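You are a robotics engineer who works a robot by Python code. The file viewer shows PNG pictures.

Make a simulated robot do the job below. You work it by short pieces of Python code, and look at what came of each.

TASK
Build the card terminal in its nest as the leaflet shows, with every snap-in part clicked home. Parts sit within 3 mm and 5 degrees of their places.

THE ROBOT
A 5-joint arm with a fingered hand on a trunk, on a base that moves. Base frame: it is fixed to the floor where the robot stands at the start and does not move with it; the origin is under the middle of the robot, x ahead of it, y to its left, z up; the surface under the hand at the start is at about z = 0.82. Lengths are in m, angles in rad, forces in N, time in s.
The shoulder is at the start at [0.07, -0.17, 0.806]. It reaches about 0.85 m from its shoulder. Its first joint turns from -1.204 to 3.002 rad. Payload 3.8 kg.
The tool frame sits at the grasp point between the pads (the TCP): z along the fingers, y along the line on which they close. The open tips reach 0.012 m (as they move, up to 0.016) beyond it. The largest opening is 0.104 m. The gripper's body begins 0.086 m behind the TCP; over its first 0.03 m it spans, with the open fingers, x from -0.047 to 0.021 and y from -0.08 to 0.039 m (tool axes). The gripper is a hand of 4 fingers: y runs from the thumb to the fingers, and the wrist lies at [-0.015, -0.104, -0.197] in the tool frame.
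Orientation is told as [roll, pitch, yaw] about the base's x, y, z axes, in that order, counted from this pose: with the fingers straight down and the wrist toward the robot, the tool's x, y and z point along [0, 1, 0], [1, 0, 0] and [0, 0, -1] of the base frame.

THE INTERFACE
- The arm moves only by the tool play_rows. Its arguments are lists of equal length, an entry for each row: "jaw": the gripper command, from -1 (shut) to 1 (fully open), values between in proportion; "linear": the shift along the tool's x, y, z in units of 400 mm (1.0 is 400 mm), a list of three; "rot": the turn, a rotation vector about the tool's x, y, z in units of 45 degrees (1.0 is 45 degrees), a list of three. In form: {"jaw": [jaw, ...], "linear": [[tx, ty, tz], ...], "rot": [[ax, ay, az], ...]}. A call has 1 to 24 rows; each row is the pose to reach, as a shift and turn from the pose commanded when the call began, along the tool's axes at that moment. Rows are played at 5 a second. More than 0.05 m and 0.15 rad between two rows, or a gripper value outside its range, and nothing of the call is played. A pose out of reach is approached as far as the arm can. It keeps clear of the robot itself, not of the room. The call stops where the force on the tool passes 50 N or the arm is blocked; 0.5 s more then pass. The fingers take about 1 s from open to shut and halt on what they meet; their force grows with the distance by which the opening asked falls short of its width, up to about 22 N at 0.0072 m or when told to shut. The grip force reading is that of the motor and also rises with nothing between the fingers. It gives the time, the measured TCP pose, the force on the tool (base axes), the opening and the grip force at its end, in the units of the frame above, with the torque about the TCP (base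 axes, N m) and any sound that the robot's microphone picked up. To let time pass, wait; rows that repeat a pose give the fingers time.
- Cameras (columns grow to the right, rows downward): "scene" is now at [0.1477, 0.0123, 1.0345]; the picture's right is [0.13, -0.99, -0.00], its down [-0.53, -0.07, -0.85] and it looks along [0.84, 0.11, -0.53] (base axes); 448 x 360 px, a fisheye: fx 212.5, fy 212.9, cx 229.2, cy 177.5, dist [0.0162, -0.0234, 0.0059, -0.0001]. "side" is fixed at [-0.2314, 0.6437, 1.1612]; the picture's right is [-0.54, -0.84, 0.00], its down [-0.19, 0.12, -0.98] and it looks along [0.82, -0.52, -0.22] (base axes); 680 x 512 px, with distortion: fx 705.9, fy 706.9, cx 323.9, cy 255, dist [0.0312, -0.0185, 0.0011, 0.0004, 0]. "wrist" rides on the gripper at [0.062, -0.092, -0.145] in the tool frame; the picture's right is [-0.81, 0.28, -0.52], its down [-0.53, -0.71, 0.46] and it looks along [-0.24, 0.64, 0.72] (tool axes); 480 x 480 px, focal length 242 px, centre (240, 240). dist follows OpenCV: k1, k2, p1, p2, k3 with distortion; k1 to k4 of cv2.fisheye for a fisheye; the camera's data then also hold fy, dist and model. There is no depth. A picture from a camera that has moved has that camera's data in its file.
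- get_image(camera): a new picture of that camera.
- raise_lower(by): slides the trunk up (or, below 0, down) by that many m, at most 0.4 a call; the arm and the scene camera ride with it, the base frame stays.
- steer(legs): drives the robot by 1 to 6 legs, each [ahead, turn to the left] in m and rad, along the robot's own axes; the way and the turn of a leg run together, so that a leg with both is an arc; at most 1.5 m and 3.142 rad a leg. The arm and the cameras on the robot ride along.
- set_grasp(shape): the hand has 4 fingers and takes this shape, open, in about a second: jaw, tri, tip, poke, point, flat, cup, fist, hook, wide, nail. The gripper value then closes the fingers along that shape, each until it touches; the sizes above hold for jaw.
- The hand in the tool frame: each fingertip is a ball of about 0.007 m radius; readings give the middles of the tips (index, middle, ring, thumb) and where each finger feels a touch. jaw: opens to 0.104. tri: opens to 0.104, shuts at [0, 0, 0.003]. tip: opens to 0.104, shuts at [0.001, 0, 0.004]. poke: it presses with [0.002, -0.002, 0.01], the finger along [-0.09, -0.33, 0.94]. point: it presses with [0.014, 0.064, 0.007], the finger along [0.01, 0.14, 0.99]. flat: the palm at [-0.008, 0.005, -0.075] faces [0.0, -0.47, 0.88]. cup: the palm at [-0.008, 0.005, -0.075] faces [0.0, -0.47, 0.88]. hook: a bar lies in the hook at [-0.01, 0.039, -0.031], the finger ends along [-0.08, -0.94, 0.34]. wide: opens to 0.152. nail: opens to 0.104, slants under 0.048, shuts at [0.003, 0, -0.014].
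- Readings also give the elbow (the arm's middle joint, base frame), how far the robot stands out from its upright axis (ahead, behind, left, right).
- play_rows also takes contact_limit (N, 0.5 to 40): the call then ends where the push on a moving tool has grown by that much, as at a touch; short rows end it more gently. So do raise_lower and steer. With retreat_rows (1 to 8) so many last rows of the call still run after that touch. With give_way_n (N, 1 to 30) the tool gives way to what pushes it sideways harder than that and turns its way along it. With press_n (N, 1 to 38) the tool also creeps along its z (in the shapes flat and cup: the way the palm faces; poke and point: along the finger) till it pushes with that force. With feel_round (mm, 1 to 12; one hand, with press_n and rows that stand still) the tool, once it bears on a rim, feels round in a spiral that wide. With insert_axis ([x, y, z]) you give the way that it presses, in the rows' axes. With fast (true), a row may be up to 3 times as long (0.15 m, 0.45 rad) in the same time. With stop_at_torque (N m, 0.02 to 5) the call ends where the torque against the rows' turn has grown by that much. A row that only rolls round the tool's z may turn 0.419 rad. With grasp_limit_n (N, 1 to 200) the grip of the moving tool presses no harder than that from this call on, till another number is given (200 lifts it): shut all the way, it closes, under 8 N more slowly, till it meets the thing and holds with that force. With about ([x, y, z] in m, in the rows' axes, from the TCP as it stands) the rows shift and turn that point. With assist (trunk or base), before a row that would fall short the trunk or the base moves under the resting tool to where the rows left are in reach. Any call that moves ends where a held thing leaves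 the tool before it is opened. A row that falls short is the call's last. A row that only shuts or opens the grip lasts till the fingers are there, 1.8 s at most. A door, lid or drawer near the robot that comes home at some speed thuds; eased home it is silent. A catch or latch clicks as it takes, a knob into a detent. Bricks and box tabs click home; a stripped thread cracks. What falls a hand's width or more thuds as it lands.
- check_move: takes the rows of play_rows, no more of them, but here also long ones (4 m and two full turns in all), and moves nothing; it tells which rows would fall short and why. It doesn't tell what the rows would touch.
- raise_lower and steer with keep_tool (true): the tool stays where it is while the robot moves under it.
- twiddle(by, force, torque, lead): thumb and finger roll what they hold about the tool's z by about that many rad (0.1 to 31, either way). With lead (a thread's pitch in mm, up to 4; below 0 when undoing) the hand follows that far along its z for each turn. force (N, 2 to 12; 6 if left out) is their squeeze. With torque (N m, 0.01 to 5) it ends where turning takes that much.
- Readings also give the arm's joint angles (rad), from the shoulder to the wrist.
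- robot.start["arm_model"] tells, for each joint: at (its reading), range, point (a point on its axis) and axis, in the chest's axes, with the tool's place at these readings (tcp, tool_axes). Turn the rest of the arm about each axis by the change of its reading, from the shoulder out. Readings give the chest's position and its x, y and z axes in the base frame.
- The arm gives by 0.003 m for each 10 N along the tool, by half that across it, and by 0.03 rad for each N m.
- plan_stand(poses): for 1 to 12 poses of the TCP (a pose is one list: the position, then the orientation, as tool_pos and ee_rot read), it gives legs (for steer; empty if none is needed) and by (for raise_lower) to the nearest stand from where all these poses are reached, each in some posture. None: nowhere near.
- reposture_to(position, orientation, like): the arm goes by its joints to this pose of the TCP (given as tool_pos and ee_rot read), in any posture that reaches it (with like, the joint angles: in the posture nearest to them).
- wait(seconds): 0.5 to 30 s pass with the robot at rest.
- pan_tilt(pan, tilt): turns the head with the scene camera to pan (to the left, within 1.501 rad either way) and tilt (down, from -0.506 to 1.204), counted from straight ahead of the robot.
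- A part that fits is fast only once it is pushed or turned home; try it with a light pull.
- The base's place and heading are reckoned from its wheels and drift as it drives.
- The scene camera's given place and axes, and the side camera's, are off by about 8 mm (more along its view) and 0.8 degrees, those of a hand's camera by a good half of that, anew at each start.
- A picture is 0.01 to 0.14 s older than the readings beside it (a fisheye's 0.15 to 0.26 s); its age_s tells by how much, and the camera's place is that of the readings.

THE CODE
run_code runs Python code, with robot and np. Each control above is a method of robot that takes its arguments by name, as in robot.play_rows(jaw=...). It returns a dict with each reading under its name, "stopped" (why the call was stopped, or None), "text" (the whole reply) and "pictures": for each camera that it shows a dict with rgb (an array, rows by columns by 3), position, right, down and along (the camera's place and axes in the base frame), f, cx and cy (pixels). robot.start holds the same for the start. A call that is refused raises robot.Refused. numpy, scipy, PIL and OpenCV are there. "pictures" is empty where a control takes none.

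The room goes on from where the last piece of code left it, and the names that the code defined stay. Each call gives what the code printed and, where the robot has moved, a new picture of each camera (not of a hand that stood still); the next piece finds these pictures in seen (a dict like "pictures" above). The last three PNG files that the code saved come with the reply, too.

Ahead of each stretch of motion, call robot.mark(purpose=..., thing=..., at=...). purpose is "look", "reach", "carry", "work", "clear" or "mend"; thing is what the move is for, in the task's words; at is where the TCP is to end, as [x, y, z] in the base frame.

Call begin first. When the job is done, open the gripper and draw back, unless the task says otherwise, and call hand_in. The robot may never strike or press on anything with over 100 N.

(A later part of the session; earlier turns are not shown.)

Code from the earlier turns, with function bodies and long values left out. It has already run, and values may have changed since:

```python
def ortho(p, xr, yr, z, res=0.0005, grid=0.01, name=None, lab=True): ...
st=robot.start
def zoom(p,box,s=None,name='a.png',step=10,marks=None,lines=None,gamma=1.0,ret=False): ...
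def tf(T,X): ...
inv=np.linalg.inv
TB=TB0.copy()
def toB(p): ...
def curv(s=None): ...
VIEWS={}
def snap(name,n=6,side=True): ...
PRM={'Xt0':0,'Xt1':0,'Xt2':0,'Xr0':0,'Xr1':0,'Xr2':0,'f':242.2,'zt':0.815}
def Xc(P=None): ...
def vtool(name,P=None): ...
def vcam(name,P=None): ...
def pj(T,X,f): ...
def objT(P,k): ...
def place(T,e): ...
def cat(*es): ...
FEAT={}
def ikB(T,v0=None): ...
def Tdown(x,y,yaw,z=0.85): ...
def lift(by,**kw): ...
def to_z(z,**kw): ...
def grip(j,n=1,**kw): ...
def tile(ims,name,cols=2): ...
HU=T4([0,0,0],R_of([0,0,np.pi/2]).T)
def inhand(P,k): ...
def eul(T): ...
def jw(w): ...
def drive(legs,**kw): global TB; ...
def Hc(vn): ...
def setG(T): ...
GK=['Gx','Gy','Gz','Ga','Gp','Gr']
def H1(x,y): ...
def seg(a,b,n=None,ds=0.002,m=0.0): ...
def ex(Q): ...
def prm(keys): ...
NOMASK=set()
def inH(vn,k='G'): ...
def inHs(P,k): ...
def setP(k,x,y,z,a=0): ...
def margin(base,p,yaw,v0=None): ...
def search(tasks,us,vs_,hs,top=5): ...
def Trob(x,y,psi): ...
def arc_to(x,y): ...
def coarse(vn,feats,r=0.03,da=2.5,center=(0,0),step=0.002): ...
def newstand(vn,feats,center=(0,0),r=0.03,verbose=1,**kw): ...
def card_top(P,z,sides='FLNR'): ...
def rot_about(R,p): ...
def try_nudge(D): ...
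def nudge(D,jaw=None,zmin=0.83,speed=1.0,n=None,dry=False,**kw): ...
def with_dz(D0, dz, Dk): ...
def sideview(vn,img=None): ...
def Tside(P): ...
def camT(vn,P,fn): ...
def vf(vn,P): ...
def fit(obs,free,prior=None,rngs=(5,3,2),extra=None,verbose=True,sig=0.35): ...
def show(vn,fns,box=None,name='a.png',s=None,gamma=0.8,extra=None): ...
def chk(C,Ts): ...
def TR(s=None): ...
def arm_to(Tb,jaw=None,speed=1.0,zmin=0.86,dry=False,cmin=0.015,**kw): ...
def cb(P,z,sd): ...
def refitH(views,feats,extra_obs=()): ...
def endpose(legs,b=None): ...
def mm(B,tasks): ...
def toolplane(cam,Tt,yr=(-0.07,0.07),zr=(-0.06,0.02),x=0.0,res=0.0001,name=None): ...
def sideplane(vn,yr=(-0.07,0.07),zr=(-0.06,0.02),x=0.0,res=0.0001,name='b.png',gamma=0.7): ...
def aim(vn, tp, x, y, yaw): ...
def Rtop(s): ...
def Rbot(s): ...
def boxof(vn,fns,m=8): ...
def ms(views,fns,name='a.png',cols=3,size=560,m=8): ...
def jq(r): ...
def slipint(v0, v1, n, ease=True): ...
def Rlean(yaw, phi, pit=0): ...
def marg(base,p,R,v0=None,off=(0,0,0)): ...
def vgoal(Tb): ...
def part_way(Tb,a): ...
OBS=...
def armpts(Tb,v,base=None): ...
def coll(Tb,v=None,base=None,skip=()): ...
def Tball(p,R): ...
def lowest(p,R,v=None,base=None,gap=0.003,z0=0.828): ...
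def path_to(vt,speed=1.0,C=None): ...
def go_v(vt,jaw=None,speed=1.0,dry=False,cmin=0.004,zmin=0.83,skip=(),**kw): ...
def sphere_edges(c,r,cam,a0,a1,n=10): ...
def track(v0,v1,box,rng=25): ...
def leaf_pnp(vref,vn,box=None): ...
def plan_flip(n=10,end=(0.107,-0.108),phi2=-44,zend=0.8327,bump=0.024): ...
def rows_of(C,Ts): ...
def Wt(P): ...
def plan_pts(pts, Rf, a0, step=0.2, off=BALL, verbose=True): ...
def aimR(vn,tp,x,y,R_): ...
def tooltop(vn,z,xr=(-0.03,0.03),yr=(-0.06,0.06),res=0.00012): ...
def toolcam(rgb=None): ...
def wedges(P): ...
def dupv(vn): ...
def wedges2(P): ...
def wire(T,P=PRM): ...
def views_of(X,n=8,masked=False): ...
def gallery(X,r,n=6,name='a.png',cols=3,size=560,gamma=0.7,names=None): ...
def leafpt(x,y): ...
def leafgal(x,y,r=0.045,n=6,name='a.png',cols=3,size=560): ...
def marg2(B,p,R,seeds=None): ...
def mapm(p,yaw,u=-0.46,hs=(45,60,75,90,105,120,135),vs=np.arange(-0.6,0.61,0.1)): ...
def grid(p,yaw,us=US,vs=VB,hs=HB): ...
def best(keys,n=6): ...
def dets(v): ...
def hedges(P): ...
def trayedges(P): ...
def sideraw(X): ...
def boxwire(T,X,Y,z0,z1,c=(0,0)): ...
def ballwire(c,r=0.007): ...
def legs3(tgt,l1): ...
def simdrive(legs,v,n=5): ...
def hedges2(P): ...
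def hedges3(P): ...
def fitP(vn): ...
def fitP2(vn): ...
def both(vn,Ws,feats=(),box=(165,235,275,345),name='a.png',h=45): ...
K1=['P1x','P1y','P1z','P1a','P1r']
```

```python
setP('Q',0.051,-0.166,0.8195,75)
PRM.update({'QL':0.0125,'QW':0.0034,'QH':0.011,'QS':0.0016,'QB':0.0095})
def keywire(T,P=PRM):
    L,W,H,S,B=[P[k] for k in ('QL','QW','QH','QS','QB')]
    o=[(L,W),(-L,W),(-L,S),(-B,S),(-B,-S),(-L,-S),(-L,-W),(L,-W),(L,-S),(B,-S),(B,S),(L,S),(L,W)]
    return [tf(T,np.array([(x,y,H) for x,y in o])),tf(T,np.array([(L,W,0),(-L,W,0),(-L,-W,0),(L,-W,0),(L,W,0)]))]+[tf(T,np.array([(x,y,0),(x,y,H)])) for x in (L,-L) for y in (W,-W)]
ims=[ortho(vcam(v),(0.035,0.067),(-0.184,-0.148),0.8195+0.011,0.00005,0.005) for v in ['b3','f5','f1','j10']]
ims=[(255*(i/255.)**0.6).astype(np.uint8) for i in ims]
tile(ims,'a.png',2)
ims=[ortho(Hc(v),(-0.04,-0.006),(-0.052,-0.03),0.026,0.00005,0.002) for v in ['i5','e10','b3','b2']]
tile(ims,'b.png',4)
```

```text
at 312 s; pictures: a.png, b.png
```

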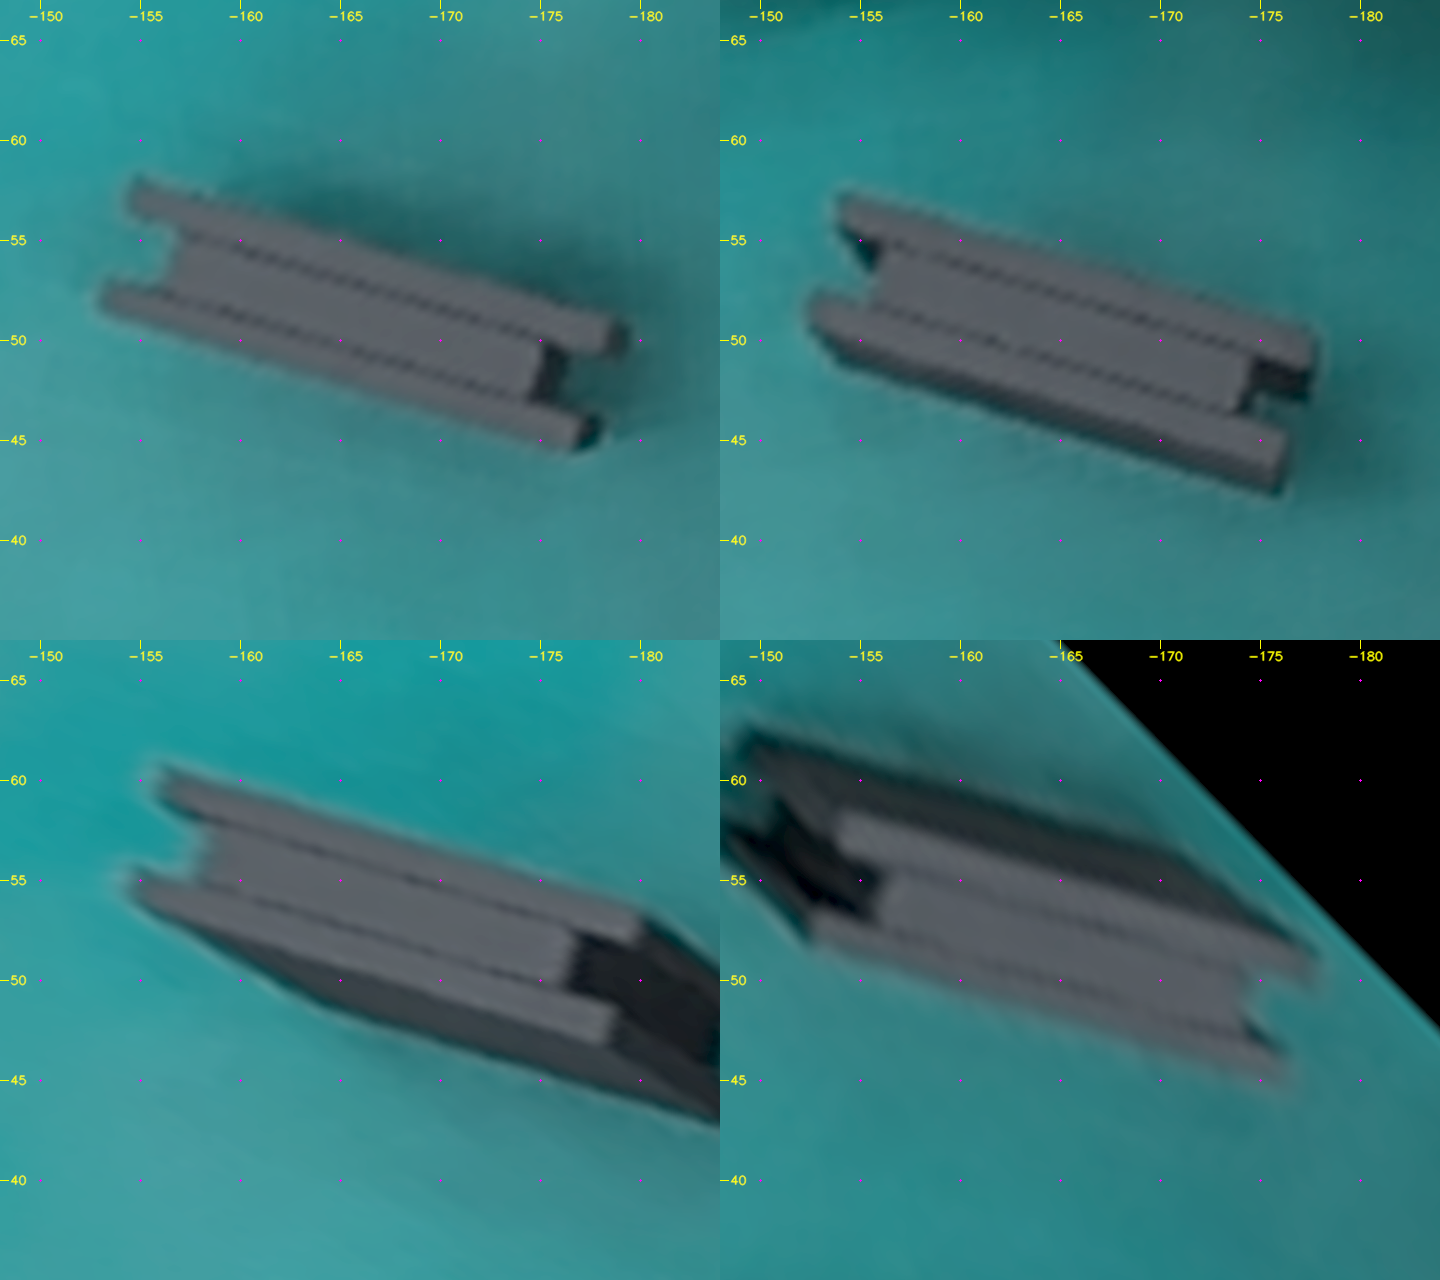

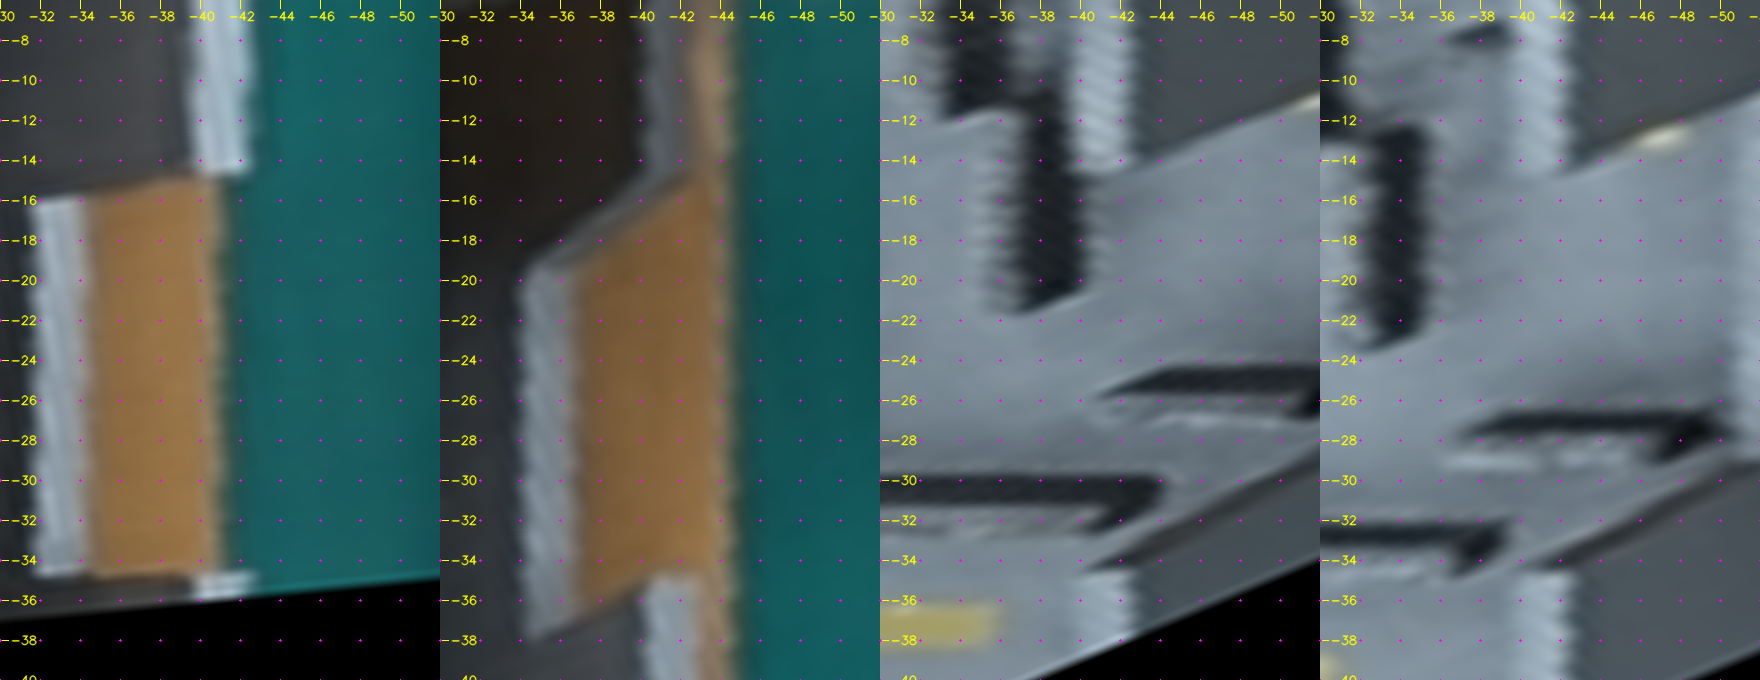

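```python
setP('Q',0.0512,-0.1655,0.8195,74.3); PRM.update({'QL':0.0123,'QW':0.0034,'QH':0.011,'QS':0.0016,'QB':0.0096})
OBS['tray']=(0.022,-0.270,0.079,0.080,0,0.027); OBS['housing']=(0,0,0.098,0.042,0,0.039)
nR=H1(-0.0246,-0.0409); nL_=H1(-0.0246,0.0409)
for d in np.arange(0.08,0.22,0.02):
    e=endpose([[-d,0]]); o=[marg(e,[0.0512,-0.1655,0.833],Rlean(164.3,0),curv()),marg(e,[nR[0],nR[1],0.856],Rlean(89.6,0)),marg(e,[nL_[0],nL_[1],0.856],Rlean(89.6,0))]
    print(round(d,2),np.round(e,3),[(round(m,2),None if v is None else v.round(2).tolist()) for m,v in o])
```

```text
0.08 [-0.448 -0.472 85.059] [(np.float64(0.11), [-1.13, 1.95, 1.32, 0.94, 0.71, 1.23]), (np.float64(0.43), [-0.9, 2.07, 1.91, -0.29, 2.01, 1.21]), (np.float64(0.22), [-0.88, 2.34, 1.73, -0.09, 2.28, 1.15])]
0.1 [-0.45  -0.492 85.059] [(np.float64(0.18), [-1.1, 1.99, 1.29, 0.98, 0.76, 1.21]), (np.float64(0.42), [-0.9, 2.14, 1.87, -0.24, 2.08, 1.2]), (np.float64(0.16), [-0.87, 2.4, 1.66, -0.02, 2.33, 1.13])]
0.12 [-0.452 -0.512 85.059] [(np.float64(0.25), [-1.07, 2.02, 1.27, 1.02, 0.81, 1.19]), (np.float64(0.35), [-0.89, 2.21, 1.82, -0.19, 2.15, 1.18]), (np.float64(0.11), [-0.87, 2.45, 1.59, 0.05, 2.38, 1.11])]
0.14 [-0.454 -0.532 85.059] [(np.float64(0.32), [-1.03, 2.06, 1.23, 1.07, 0.86, 1.16]), (np.float64(0.29), [-0.89, 2.27, 1.77, -0.14, 2.21, 1.17]), (np.float64(0.07), [-0.86, 2.49, 1.52, 0.13, 2.43, 1.09])]
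0.16 [-0.455 -0.552 85.059] [(np.float64(0.38), [-0.99, 2.1, 1.19, 1.13, 0.91, 1.14]), (np.float64(0.23), [-0.88, 2.33, 1.72, -0.08, 2.26, 1.15]), (np.float64(0.02), [-0.86, 2.54, 1.43, 0.23, 2.48, 1.06])]
0.18 [-0.457 -0.572 85.059] [(np.float64(0.36), [-0.94, 2.14, 1.14, 1.21, 0.97, 1.1]), (np.float64(0.18), [-0.88, 2.38, 1.65, -0.01, 2.32, 1.13]), (np.float64(-0.02), [-0.85, 2.58, 1.32, 0.34, 2.52, 1.03])]
0.2 [-0.459 -0.592 85.059] [(np.float64(0.17), [-0.88, 2.19, 1.07, 1.32, 1.04, 1.05]), (np.float64(0.13), [-0.87, 2.43, 1.58, 0.06, 2.37, 1.11]), (np.float64(-0.07), [-0.84, 2.63, 1.19, 0.48, 2.57, 0.99])]
0.22 [-0.46  -0.612 85.059] [(-1, None), (np.float64(0.08), [-0.87, 2.48, 1.51, 0.14, 2.42, 1.09]), (np.float64(-1.85), [-0.83, 2.69, 0.93, 0.75, 2.63, 0.9])]
at 312 s; pictures: none, as the robot has not moved
```

```python
robot.mark(purpose='clear',thing='printer head',at=toB([0.048,0,0.92]).tolist())
lift(0.055)
snap('j12'); sideview('j12')
robot.mark(purpose='reach',thing='side key',at=toB([0.0512,-0.1655,0.833]).tolist())
drive([[-0.13,0]])
snap('k0'); sideview('k0')
newstand('k0',['rim1i','nL','nR','sNL','sNR','sFL','sFR','edge','V1tF','V1tN','V1tL','V1tR'],r=0.012)
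vk=ikB(inv(TB)@Tdown(0.0512,-0.1655,164.3,0.87)); print(vk.round(3)); print(eul(go_v(vk,dry=True,skip=('key1',))))
```

```text
t 312.8 stop None | tcp [ 48.7  -0.2 917.3] rpy [  -0.11   -0.06 -176.73] | F [-0.2, 0.2, -0.4] M [0.0, 0.01, -0.02] | w 0.0002 gf 13.3 | base [-441.5 -392.5] 85.06 chest 1.2113
odometry [-452.417  -520.7716] 84.98140751956281 commanded -452.67744530318697 -521.9926793773385 85.06144535315467
t 314.7 stop None | tcp [  38.4 -130.5  918.1] rpy [   0.     -0.06 -176.88] | F [0.0, 0.5, 0.3] M [-0.01, -0.01, 0.0] | w 0.0002 gf 14.5 | base [-452.4 -520.8] 84.89 chest 1.2134
coarse 14.23718729131362 [2. 0. 0.] -0.5
k0:rim1i 45/78 0.45 | k0:nL 5/30 0.46 | k0:nR 14/30 0.17 | k0:sNL 0/10 0.00 | k0:sNR 0/10 0.00 | k0:sFL 8/10 0.66 | k0:sFR 10/10 0.27 | k0:edge 20/60 0.18 | k0:V1tF 14/14 0.11 | k0:V1tN 14/14 0.07 | k0:V1tL 8/8 0.68 | k0:V1tR 8/8 0.31
S7x=0.50(0.83)  S7y=0.52(0.87)  S7h=-0.29(0.14)
base [-452.  -521.9] 85.11
[-1.049  2.04   1.253  1.043  0.83   1.216]
rows 3 z min 0.8687 max 0.9012 end 0.8687 (0.0309, 'tray', 10) every row is in reach
[  51.2  -165.5   869.07] mm [ 180.    -0.  -105.7] deg
at 315 s; pictures: scene, wrist, side
```

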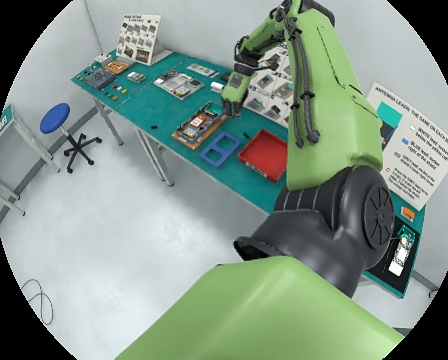

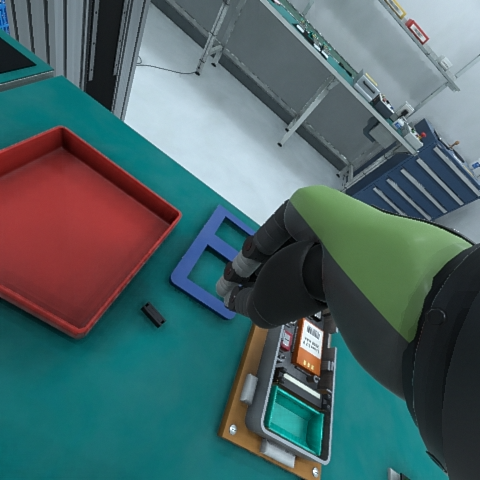

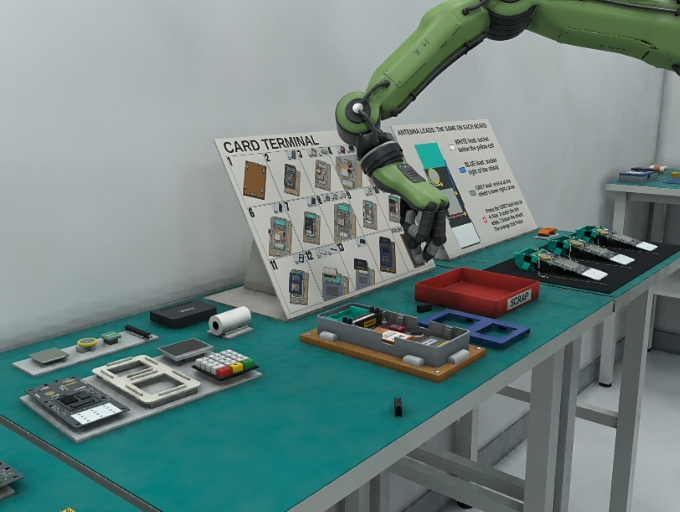

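```python
def boxsil(hx,hy,z0,z1,c,ds=0.002,axes='xyz',c0=(0,0),m=0.1):
    # silhouette edges of a box seen from c (part frame), directed so that the normal points outward
    V=lambda a,b,k:np.array([c0[0]+a*hx,c0[1]+b*hy,z1 if k>0 else z0])
    Fc={(0,1):[(1,-1,-1),(1,1,-1),(1,1,1),(1,-1,1)],(0,-1):[(-1,1,-1),(-1,-1,-1),(-1,-1,1),(-1,1,1)],(1,1):[(1,1,-1),(-1,1,-1),(-1,1,1),(1,1,1)],(1,-1):[(-1,-1,-1),(1,-1,-1),(1,-1,1),(-1,-1,1)],(2,1):[(1,-1,1),(1,1,1),(-1,1,1),(-1,-1,1)],(2,-1):[(1,1,-1),(1,-1,-1),(-1,-1,-1),(-1,1,-1)]}
    E=[]
    for (ax,s),L in Fc.items():
        if (c[ax]-V(*L[0])[ax])*s>0: E+=[(L[i],L[(i+1)%4]) for i in range(4)]
    E=[e for e in E if (e[1],e[0]) not in E and 'xyz'[int(np.argmax(np.abs(np.subtract(*e))))] in axes]
    return E
def silfeat(name,vn,Tf,dims,mode,thr,axes='xyz',ds=0.002,tool=False,m=0.1,c0=(0,0)):
    # Tf(P): part pose (bench, or tool frame if tool); dims(P)->(hx,hy,z0,z1)
    FEAT[name]=(None,mode,thr)+(('tool',) if tool else ())
    c=tf(inv(Tf(PRM)),camT(vn,PRM,name)[:3,3]); d0=dims(PRM); E=boxsil(*d0,c,axes=axes,c0=c0)
    Vf=lambda d,a,b,k:np.array([c0[0]+a*d[0],c0[1]+b*d[1],d[3] if k>0 else d[2]])
    ns=[max(2,int(np.linalg.norm(Vf(d0,*a)-Vf(d0,*b))/ds)) for a,b in E]
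    FEAT[name]=((lambda P: place(Tf(P),cat(*[seg(Vf(dims(P),*a),Vf(dims(P),*b),n,m=m) for (a,b),n in zip(E,ns)]))),mode,thr)+(('tool',) if tool else ())
    return name
DARK=(0.3,-0.8,-0.5)
qd=lambda P:(P['QL'],P['QW'],0,P['QH'])
go_v(vk,jaw=jw(0.020),skip=('key1',))
snap('k1'); sideview('k1')
f_=silfeat('Qsil','k1',lambda P:objT(P,'Q'),qd,DARK,6,'xz',0.0015)
fit([('k1',f_)],['Qx','Qy','Qa'],rngs=(4,2.5,1.5))
show('k1',[f_],(150,250,260,360),'a.png',gamma=0.6,extra=[pj(vtool('k1')@Xc(),l,PRM['f']) for l in keywire(objT(PRM,'Q'))[:1]]);
```

```text
rows 3 z min 0.8687 max 0.9012 end 0.8687 (0.0309, 'tray', 10) every row is in reach
t 315.7 stop None | tcp [  52.  -165.   869.6] rpy [  0.06  -0.11 164.31] | F [-0.4, -0.5, -0.3] M [0.0, 0.0, 0.01] | w 0.0194 gf 0.0 | base [-451.3 -522.8] 85.12 chest 1.2134
   >> joints allow a turn about the tool's z of: [0.0, 0.0]
k1:Qsil 36/46 0.10
Qx=52.38(0.11)  Qy=-166.78(0.23)  Qa=73.39(1.05)
at 316 s; pictures: scene, wrist, side, a.png
```

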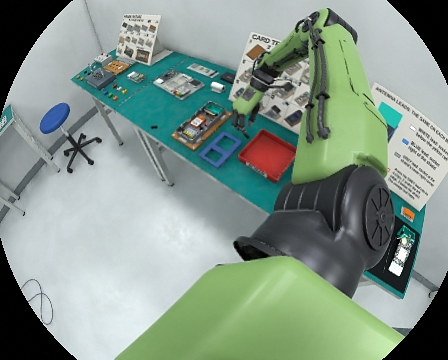

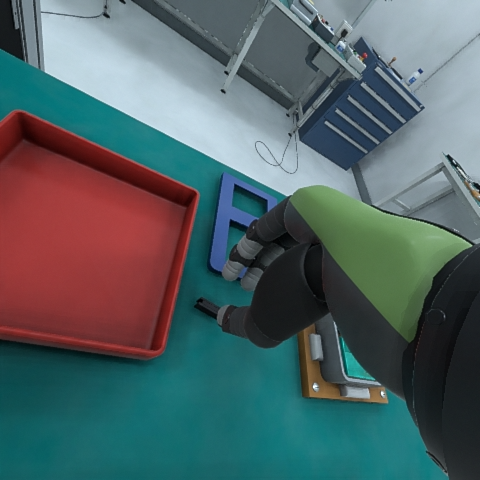

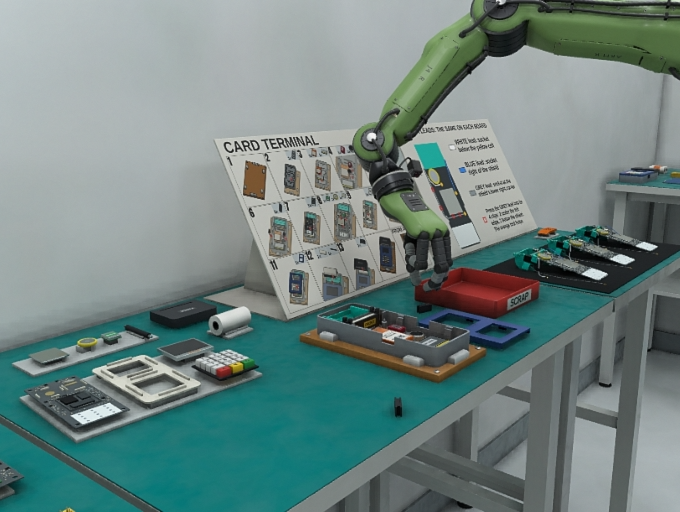

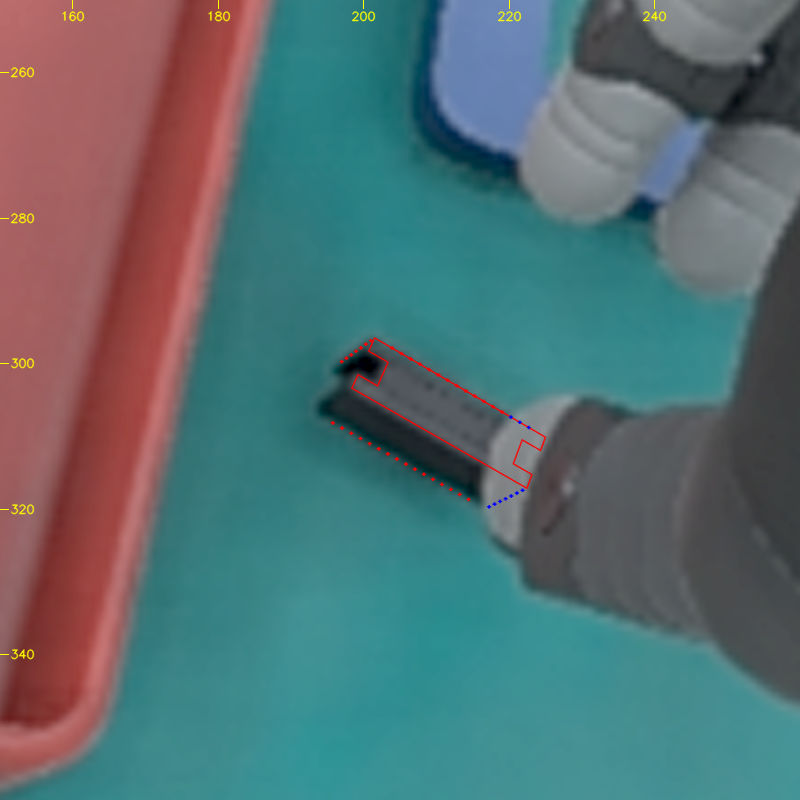

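```python
D=aim('k1',[0,-0.0005,0.003],PRM['Qx'],PRM['Qy'],164.0); dz=nudge(D,dry=True)
nudge(D,n=1)
to_z(0.838)
snap('k2'); sideview('k2')
f_=silfeat('Qsil','k2',lambda P:objT(P,'Q'),qd,DARK,6,'xz',0.0015)
fit([('k2',f_)],['Qx','Qy','Qa'],rngs=(4,2.5,1.5))
print('key in tool',eul(inv(vtool('k2')@HU)@objT(PRM,'Q')))
both('k2',keywire(objT(PRM,'Q'))[:2]+[ballwire(tf(vtool('k2'),f)) for f in np.array(st['fingertips'])[[0,1,3]]],[f_],(185,250,275,340),h=30)
```

```text
nudge mm [-0.09 -1.66 -3.04] chest off 0.9
nudge mm [-0.09 -1.66 -3.04] chest off 0.9
t 316.4 stop None | tcp [  51.3 -166.6  866.8] rpy [ -0.06   0.11 163.8 ] | F [0.0, -0.7, 0.0] M [0.0, 0.01, 0.01] | w 0.0194 gf 0.0 | base [-451.4 -522.8] 85.12 chest 1.2134
   >> joints allow a turn about the tool's z of: [0.0, 0.0]
t 317.4 stop None | tcp [  51.7 -166.1  838.3] rpy [  0.17  -0.17 163.85] | F [0.1, -0.2, 0.1] M [0.01, 0.0, 0.04] | w 0.0194 gf 0.0 | base [-451.5 -522.9] 85.13 chest 1.1816
k2:Qsil 21/46 0.17
Qx=50.91(0.18)  Qy=-166.33(0.23)  Qa=72.88(2.07)
key in tool [ -0.34   0.62 -18.79] mm [-0.17 -0.17 -0.98] deg
at 317 s; pictures: scene, wrist, side, a.png
```

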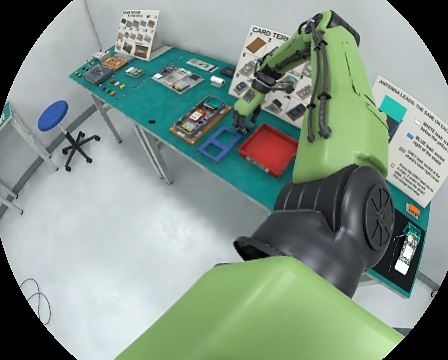

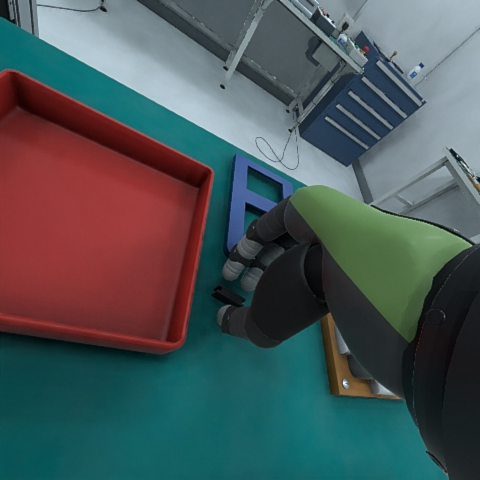

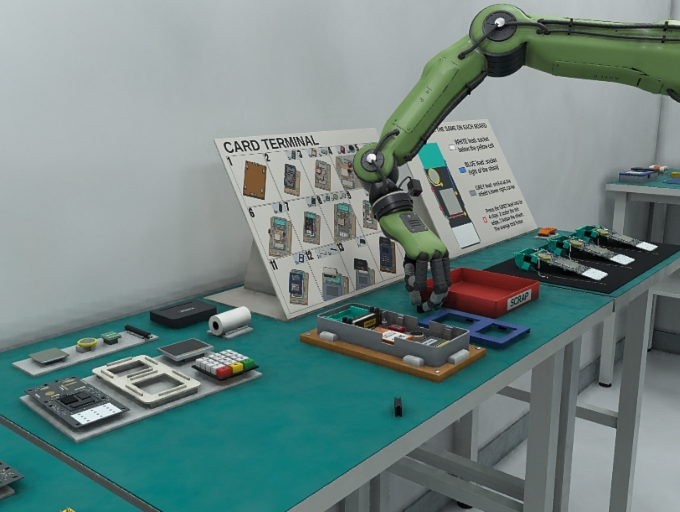

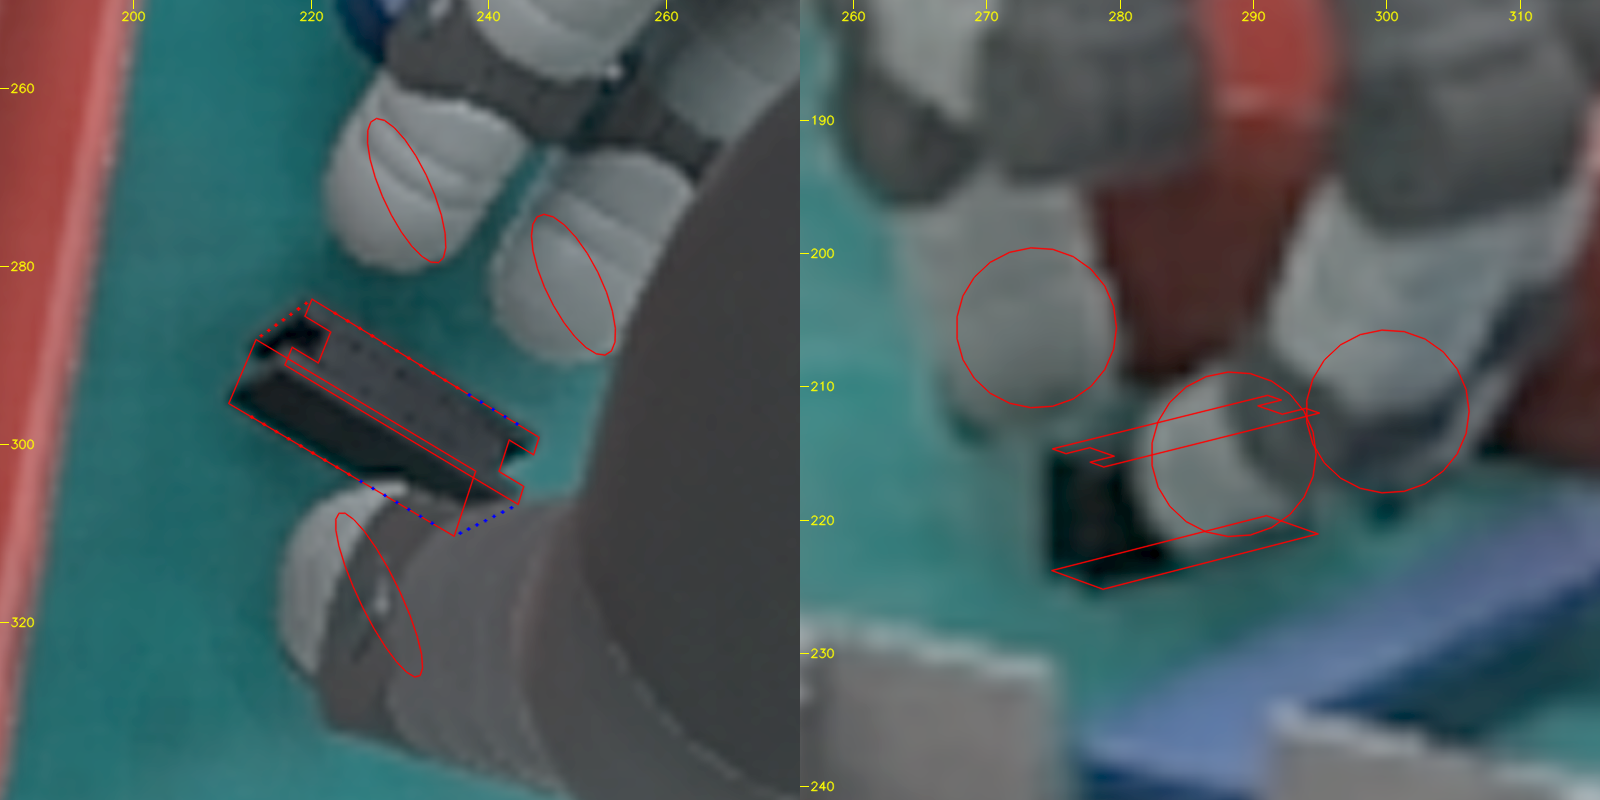

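```python
lift(-0.007,contact_limit=2.5)
grip(-1,grasp_limit_n=4)
snap('k3'); sideview('k3')
setG(inv(vtool('k3')@HU)@objT(PRM,'Q')); print([round(PRM[k],4) for k in GK])
both('k3',keywire(objT(PRM,'Q'))[:2],[f_],(185,250,275,340),h=30)
```

```text
t 318.6 stop the force on the tool changed by as much as was asked; the commanded pose is now the measured one | tcp [  51.9 -167.1  832.7] rpy [  0.11   0.   163.8 ] | F [-0.1, 0.6, 0.5] M [-0.02, 0.02, 0.03] | w 0.0195 gf 0.1 | base [-451.6 -522.8] 85.11 chest 1.1782
   >> touch: [[0.0052, 0.019, 0.0127], -, -, -]
   >> stopped: the force on the tool changed by as much as was asked; the commanded pose is now the measured one
t 320.0 stop None | tcp [  51.8 -166.8  832.7] rpy [  0.11   0.   163.8 ] | F [-0.5, 0.0, 1.1] M [-0.01, 0.0, 0.0] | w 0.0029 gf 3.7 | base [-451.7 -522.7] 85.1 chest 1.1781
   >> mean force: [-0.11, 0.04, 0.87]
   >> touch: [[0.0093, 0.0029, 0.0038], [-0.0079, 0.0029, 0.0058], -, [-0.0001, -0.0054, 0.003]]
   >> joints allow a turn about the tool's z of: [0.0, 0.0]
   tips [[0.0097, 0.0082, 0.004], [-0.0081, 0.0084, 0.004], [-0.0247, -0.007, -0.059], [-0.0004, -0.0111, 0.0026]]
[np.float64(0.0003), np.float64(0.001), np.float64(-0.0132), np.float64(-0.0161), np.float64(-0.002), np.float64(0.0)]
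at 320 s; pictures: scene, wrist, side, a.png
```

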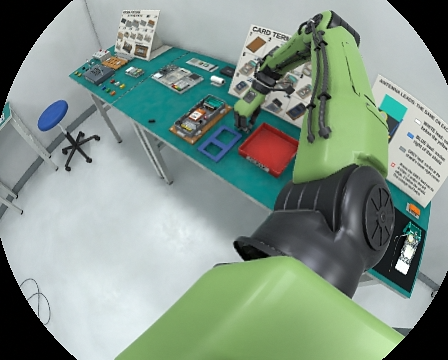

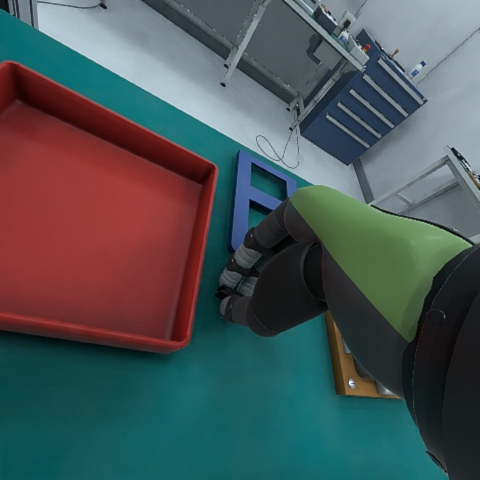

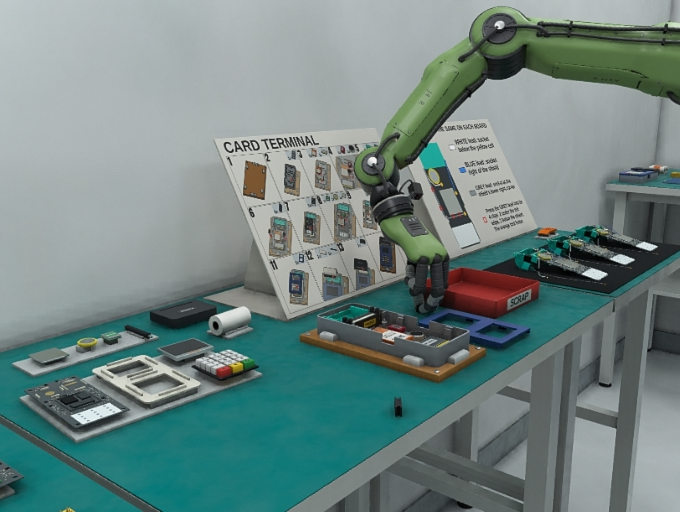

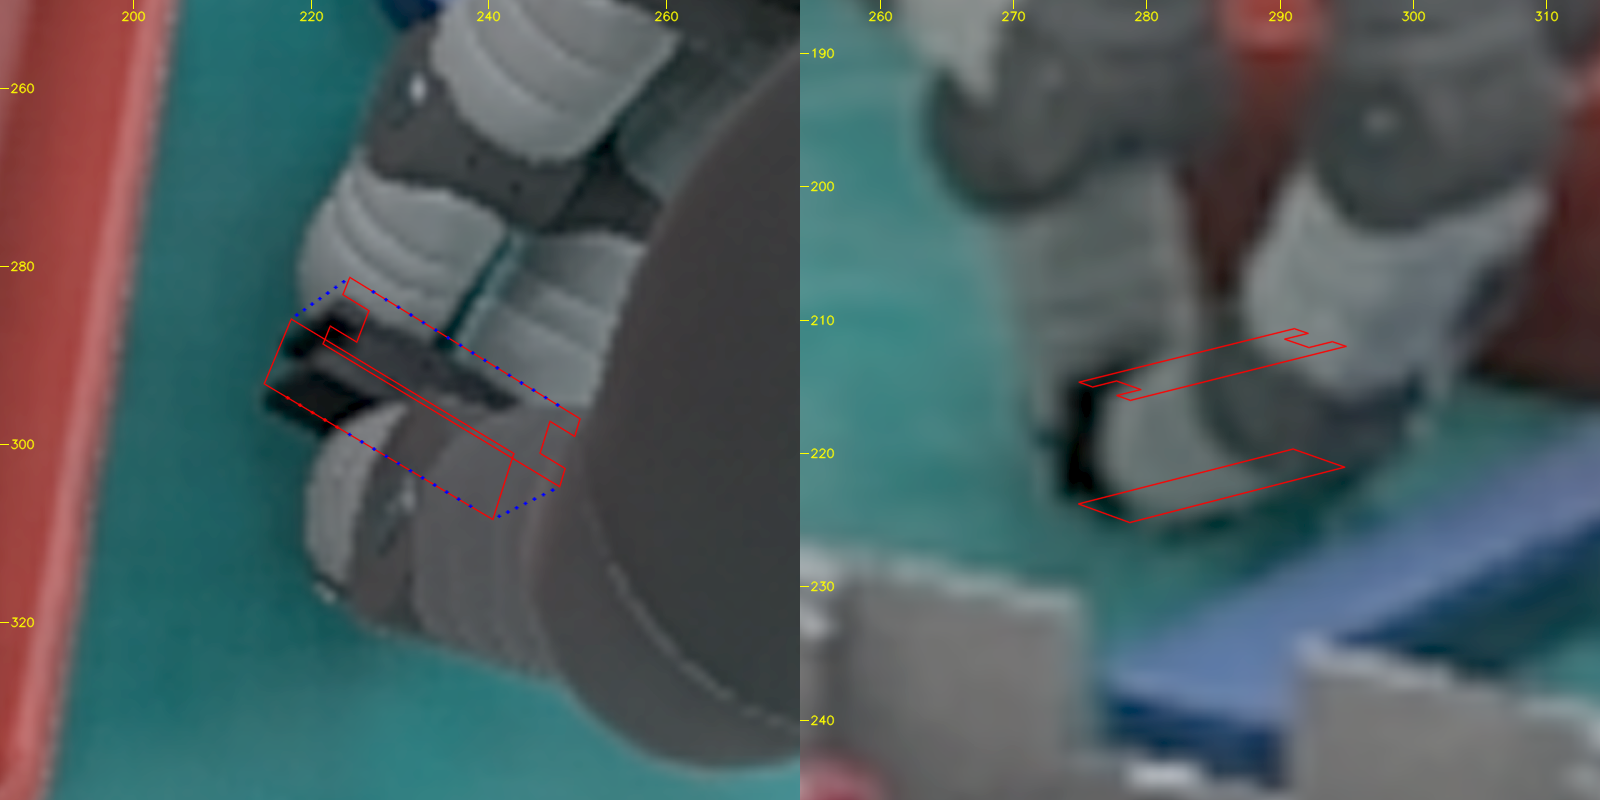

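```python
robot.mark(purpose='carry',thing='side key',at=toB([nR[0],nR[1],0.858]).tolist())
lift(0.045)
snap('k4',n=10); sideview('k4')
Tk=vtool('k4')@inhand(PRM,'G')
both('k4',keywire(Tk)[:2],[f_],(200,270,260,330),h=22)
zoom(VIEWS['k4'],(205,275,250,310),30,'b.png',step=5,gamma=0.5); print(st['fingertips'])
```

```text
t 321.2 stop None | tcp [  50.4 -166.6  876.9] rpy [  0.17  -0.11 163.8 ] | F [-0.2, -0.3, -0.7] M [0.03, 0.0, 0.03] | w 0.0029 gf 4.3 | base [-451.9 -522.4] 85.09 chest 1.2245
   >> touch: [[0.0095, 0.003, 0.004], [-0.0078, 0.0033, 0.004], -, [0.0009, -0.0055, 0.0025]]
[[0.0097, 0.0082, 0.004], [-0.0081, 0.0084, 0.004], [-0.0253, -0.0066, -0.0621], [-0.0004, -0.0111, 0.0026]]
at 321 s; pictures: scene, wrist, side, a.png, b.png
```

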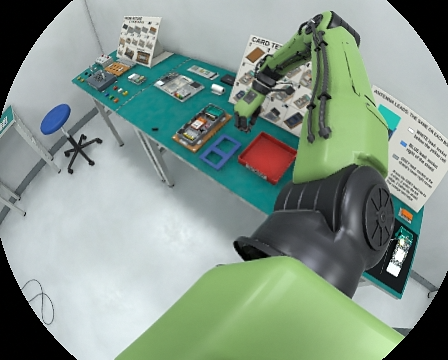

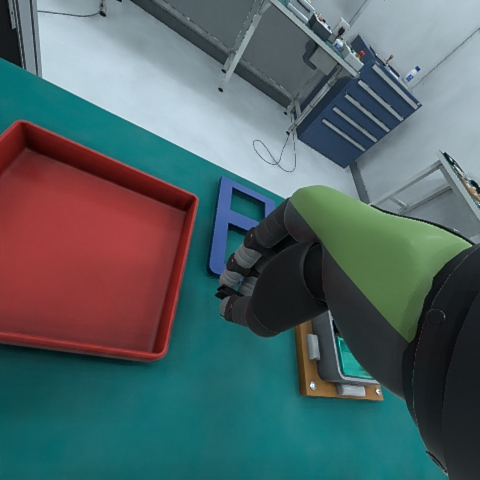

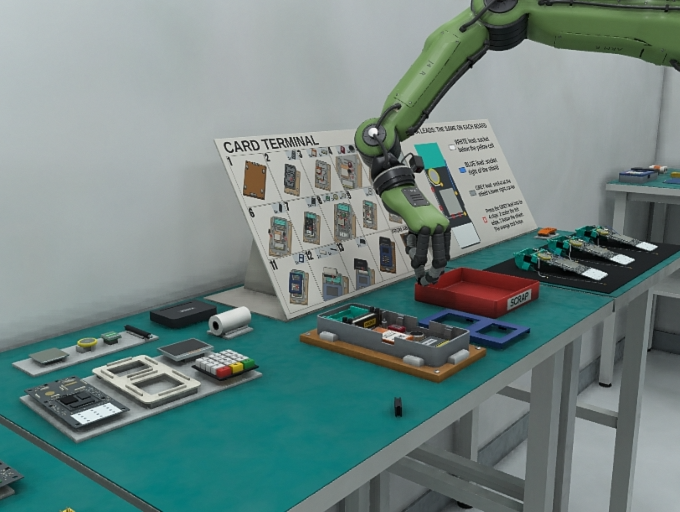

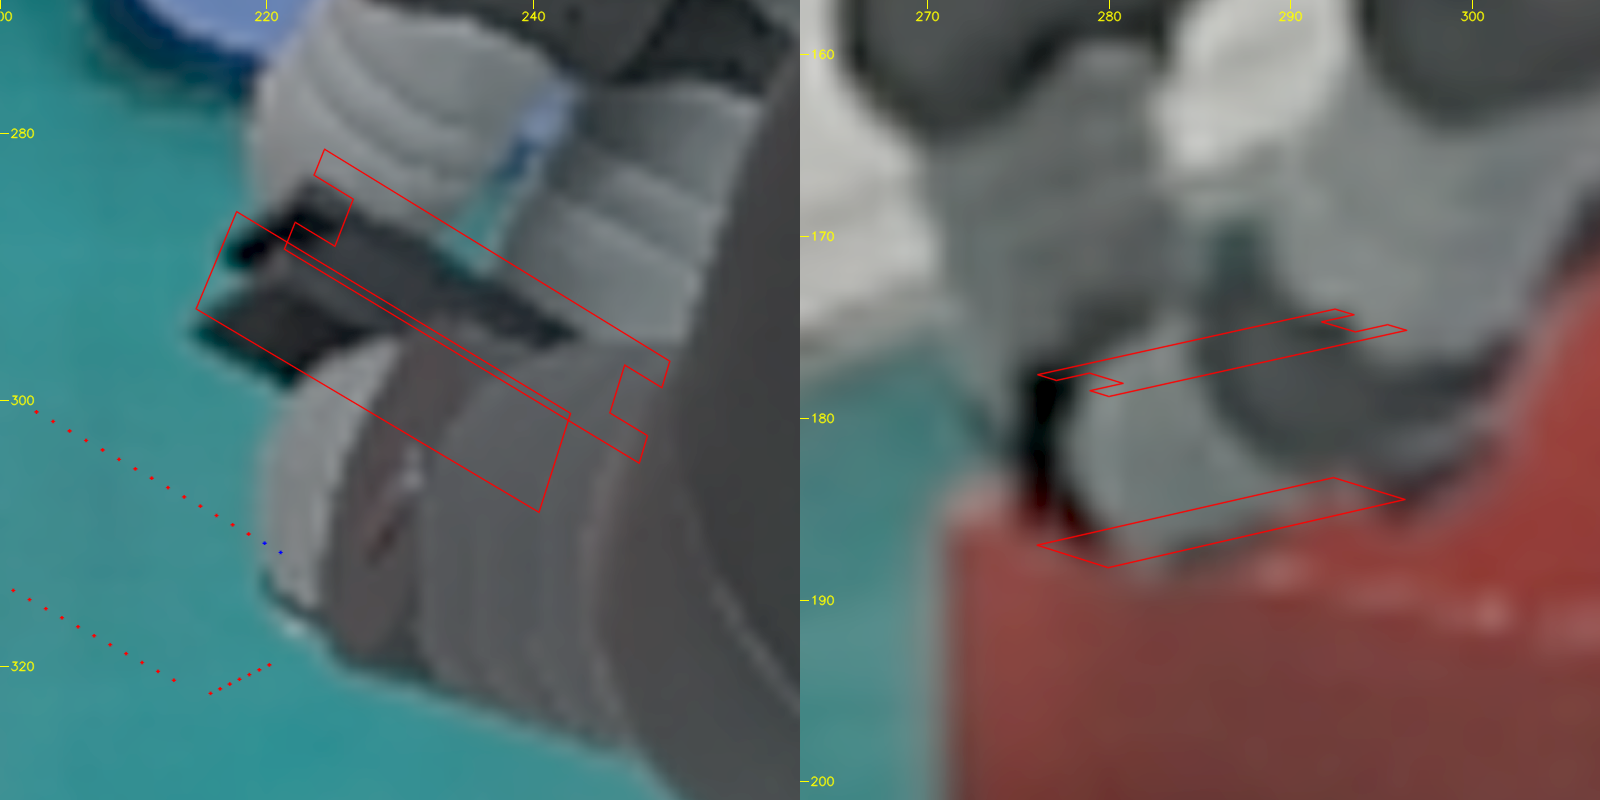

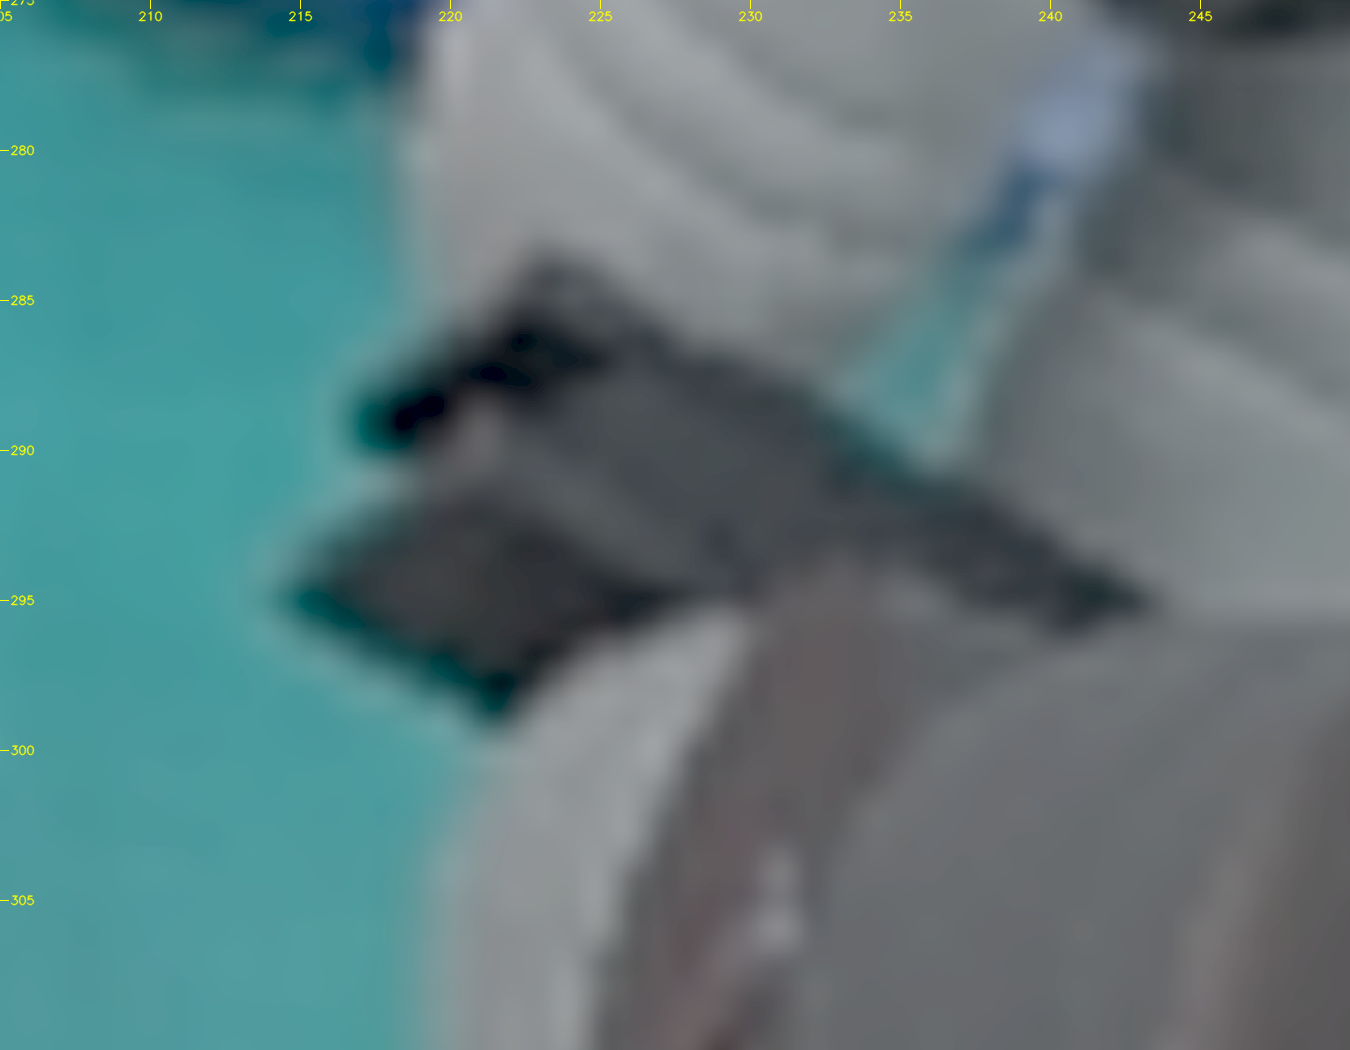

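```python
NEG=(-0.3,-0.4,-0.3)
def kedges(P):
    L,W,H,S,B=[P[k] for k in ('QL','QW','QH','QS','QB')]
    return {'tF':(seg((0.0045,W,H),(-L+0.0012,W,H),14),NEG,6),'bN':(seg((-L+0.0012,-W,0),(-L+0.0055,-W,0),5),NEG,6),'tN':(seg((-L+0.0015,-W,H),(-L+0.006,-W,H),5),(0.3,0.4,0.3),2),
      'vF':(seg((-L,W,0.0065),(-L,W,0.0015),5),NEG,6),'vN':(seg((-L,-W,0.0015),(-L,-W,0.004),2),NEG,6),'eF':(seg((-L,W-0.0005,H),(-L,S+0.0005,H),2),NEG,6),
      'sB':(seg((-B,S-0.0006,H),(-B,-S+0.0008,H),3),(0.3,0.4,0.3),3),'sN':(seg((-B-0.0008,-S,H),(-L+0.0006,-S,H),2),(0.3,0.4,0.3),3),'bF':(seg((-L+0.0003,S,0),(-L+0.0012,S,0),2),NEG,6)}
for k,(e,mode,thr) in kedges(PRM).items():
    FEAT['GQ'+k]=((lambda P,k=k: place(inhand(P,'G'),kedges(P)[k][0])),mode,thr,'tool'); NOMASK.add('GQ'+k)
GQF=['GQ'+k for k in ['tF','bN','tN','vF','sB','sN','bF']]
def tipcon(vn,sd=0.0004):
    ft=np.array(VIEWS[vn]['st']['fingertips']); mid=(ft[3]+(ft[0]+ft[1])/2)/2
    def ex(Q):
        Ti=inv(inhand(Q,'G')); return [tf(Ti,mid)[1]/sd]
    return ex
PRM['Gy']=-0.0005; PRM['Gr']=np.radians(5); PRM['Gz']=-0.013
for vn in ('k3','k4'):
    g0={'Gx':(0.0003,0.001),'Gz':(-0.0128,0.001),'Gp':(0,0.03),'Gr':(0.08,0.1),'Ga':(0,0.05)}
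    fit([(vn,f) for f in GQF],GK,g0,rngs=(2,1.5,1.2),extra=tipcon(vn))
show('k4',GQF,(205,275,250,310),'a.png',s=28,gamma=0.5,extra=[pj(Xc(),l,PRM['f']) for l in keywire(inhand(PRM,'G'))]);
```

```text
k3:GQtF 12/14 0.22 | k3:GQbN 5/5 0.09 | k3:GQtN 4/5 0.07 | k3:GQvF 5/5 0.18 | k3:GQsB 3/3 0.40 | k3:GQsN 2/2 0.20 | k3:GQbF 2/2 0.16
Gx=0.19(0.33)  Gy=-1.05(0.37)  Gz=-12.05(0.59)  Ga=0.07(1.28)  Gp=-1.17(1.40)  Gr=0.81(1.29)
k4:GQtF 14/14 0.14 | k4:GQbN 5/5 0.08 | k4:GQtN 4/5 0.15 | k4:GQvF 5/5 0.05 | k4:GQsB 1/3 1.14 | k4:GQsN 2/2 0.22 | k4:GQbF 2/2 0.17
Gx=0.34(0.32)  Gy=-1.01(0.38)  Gz=-12.10(0.59)  Ga=-0.04(1.33)  Gp=-0.28(1.57)  Gr=1.14(1.31)
at 321 s; pictures: a.png
```

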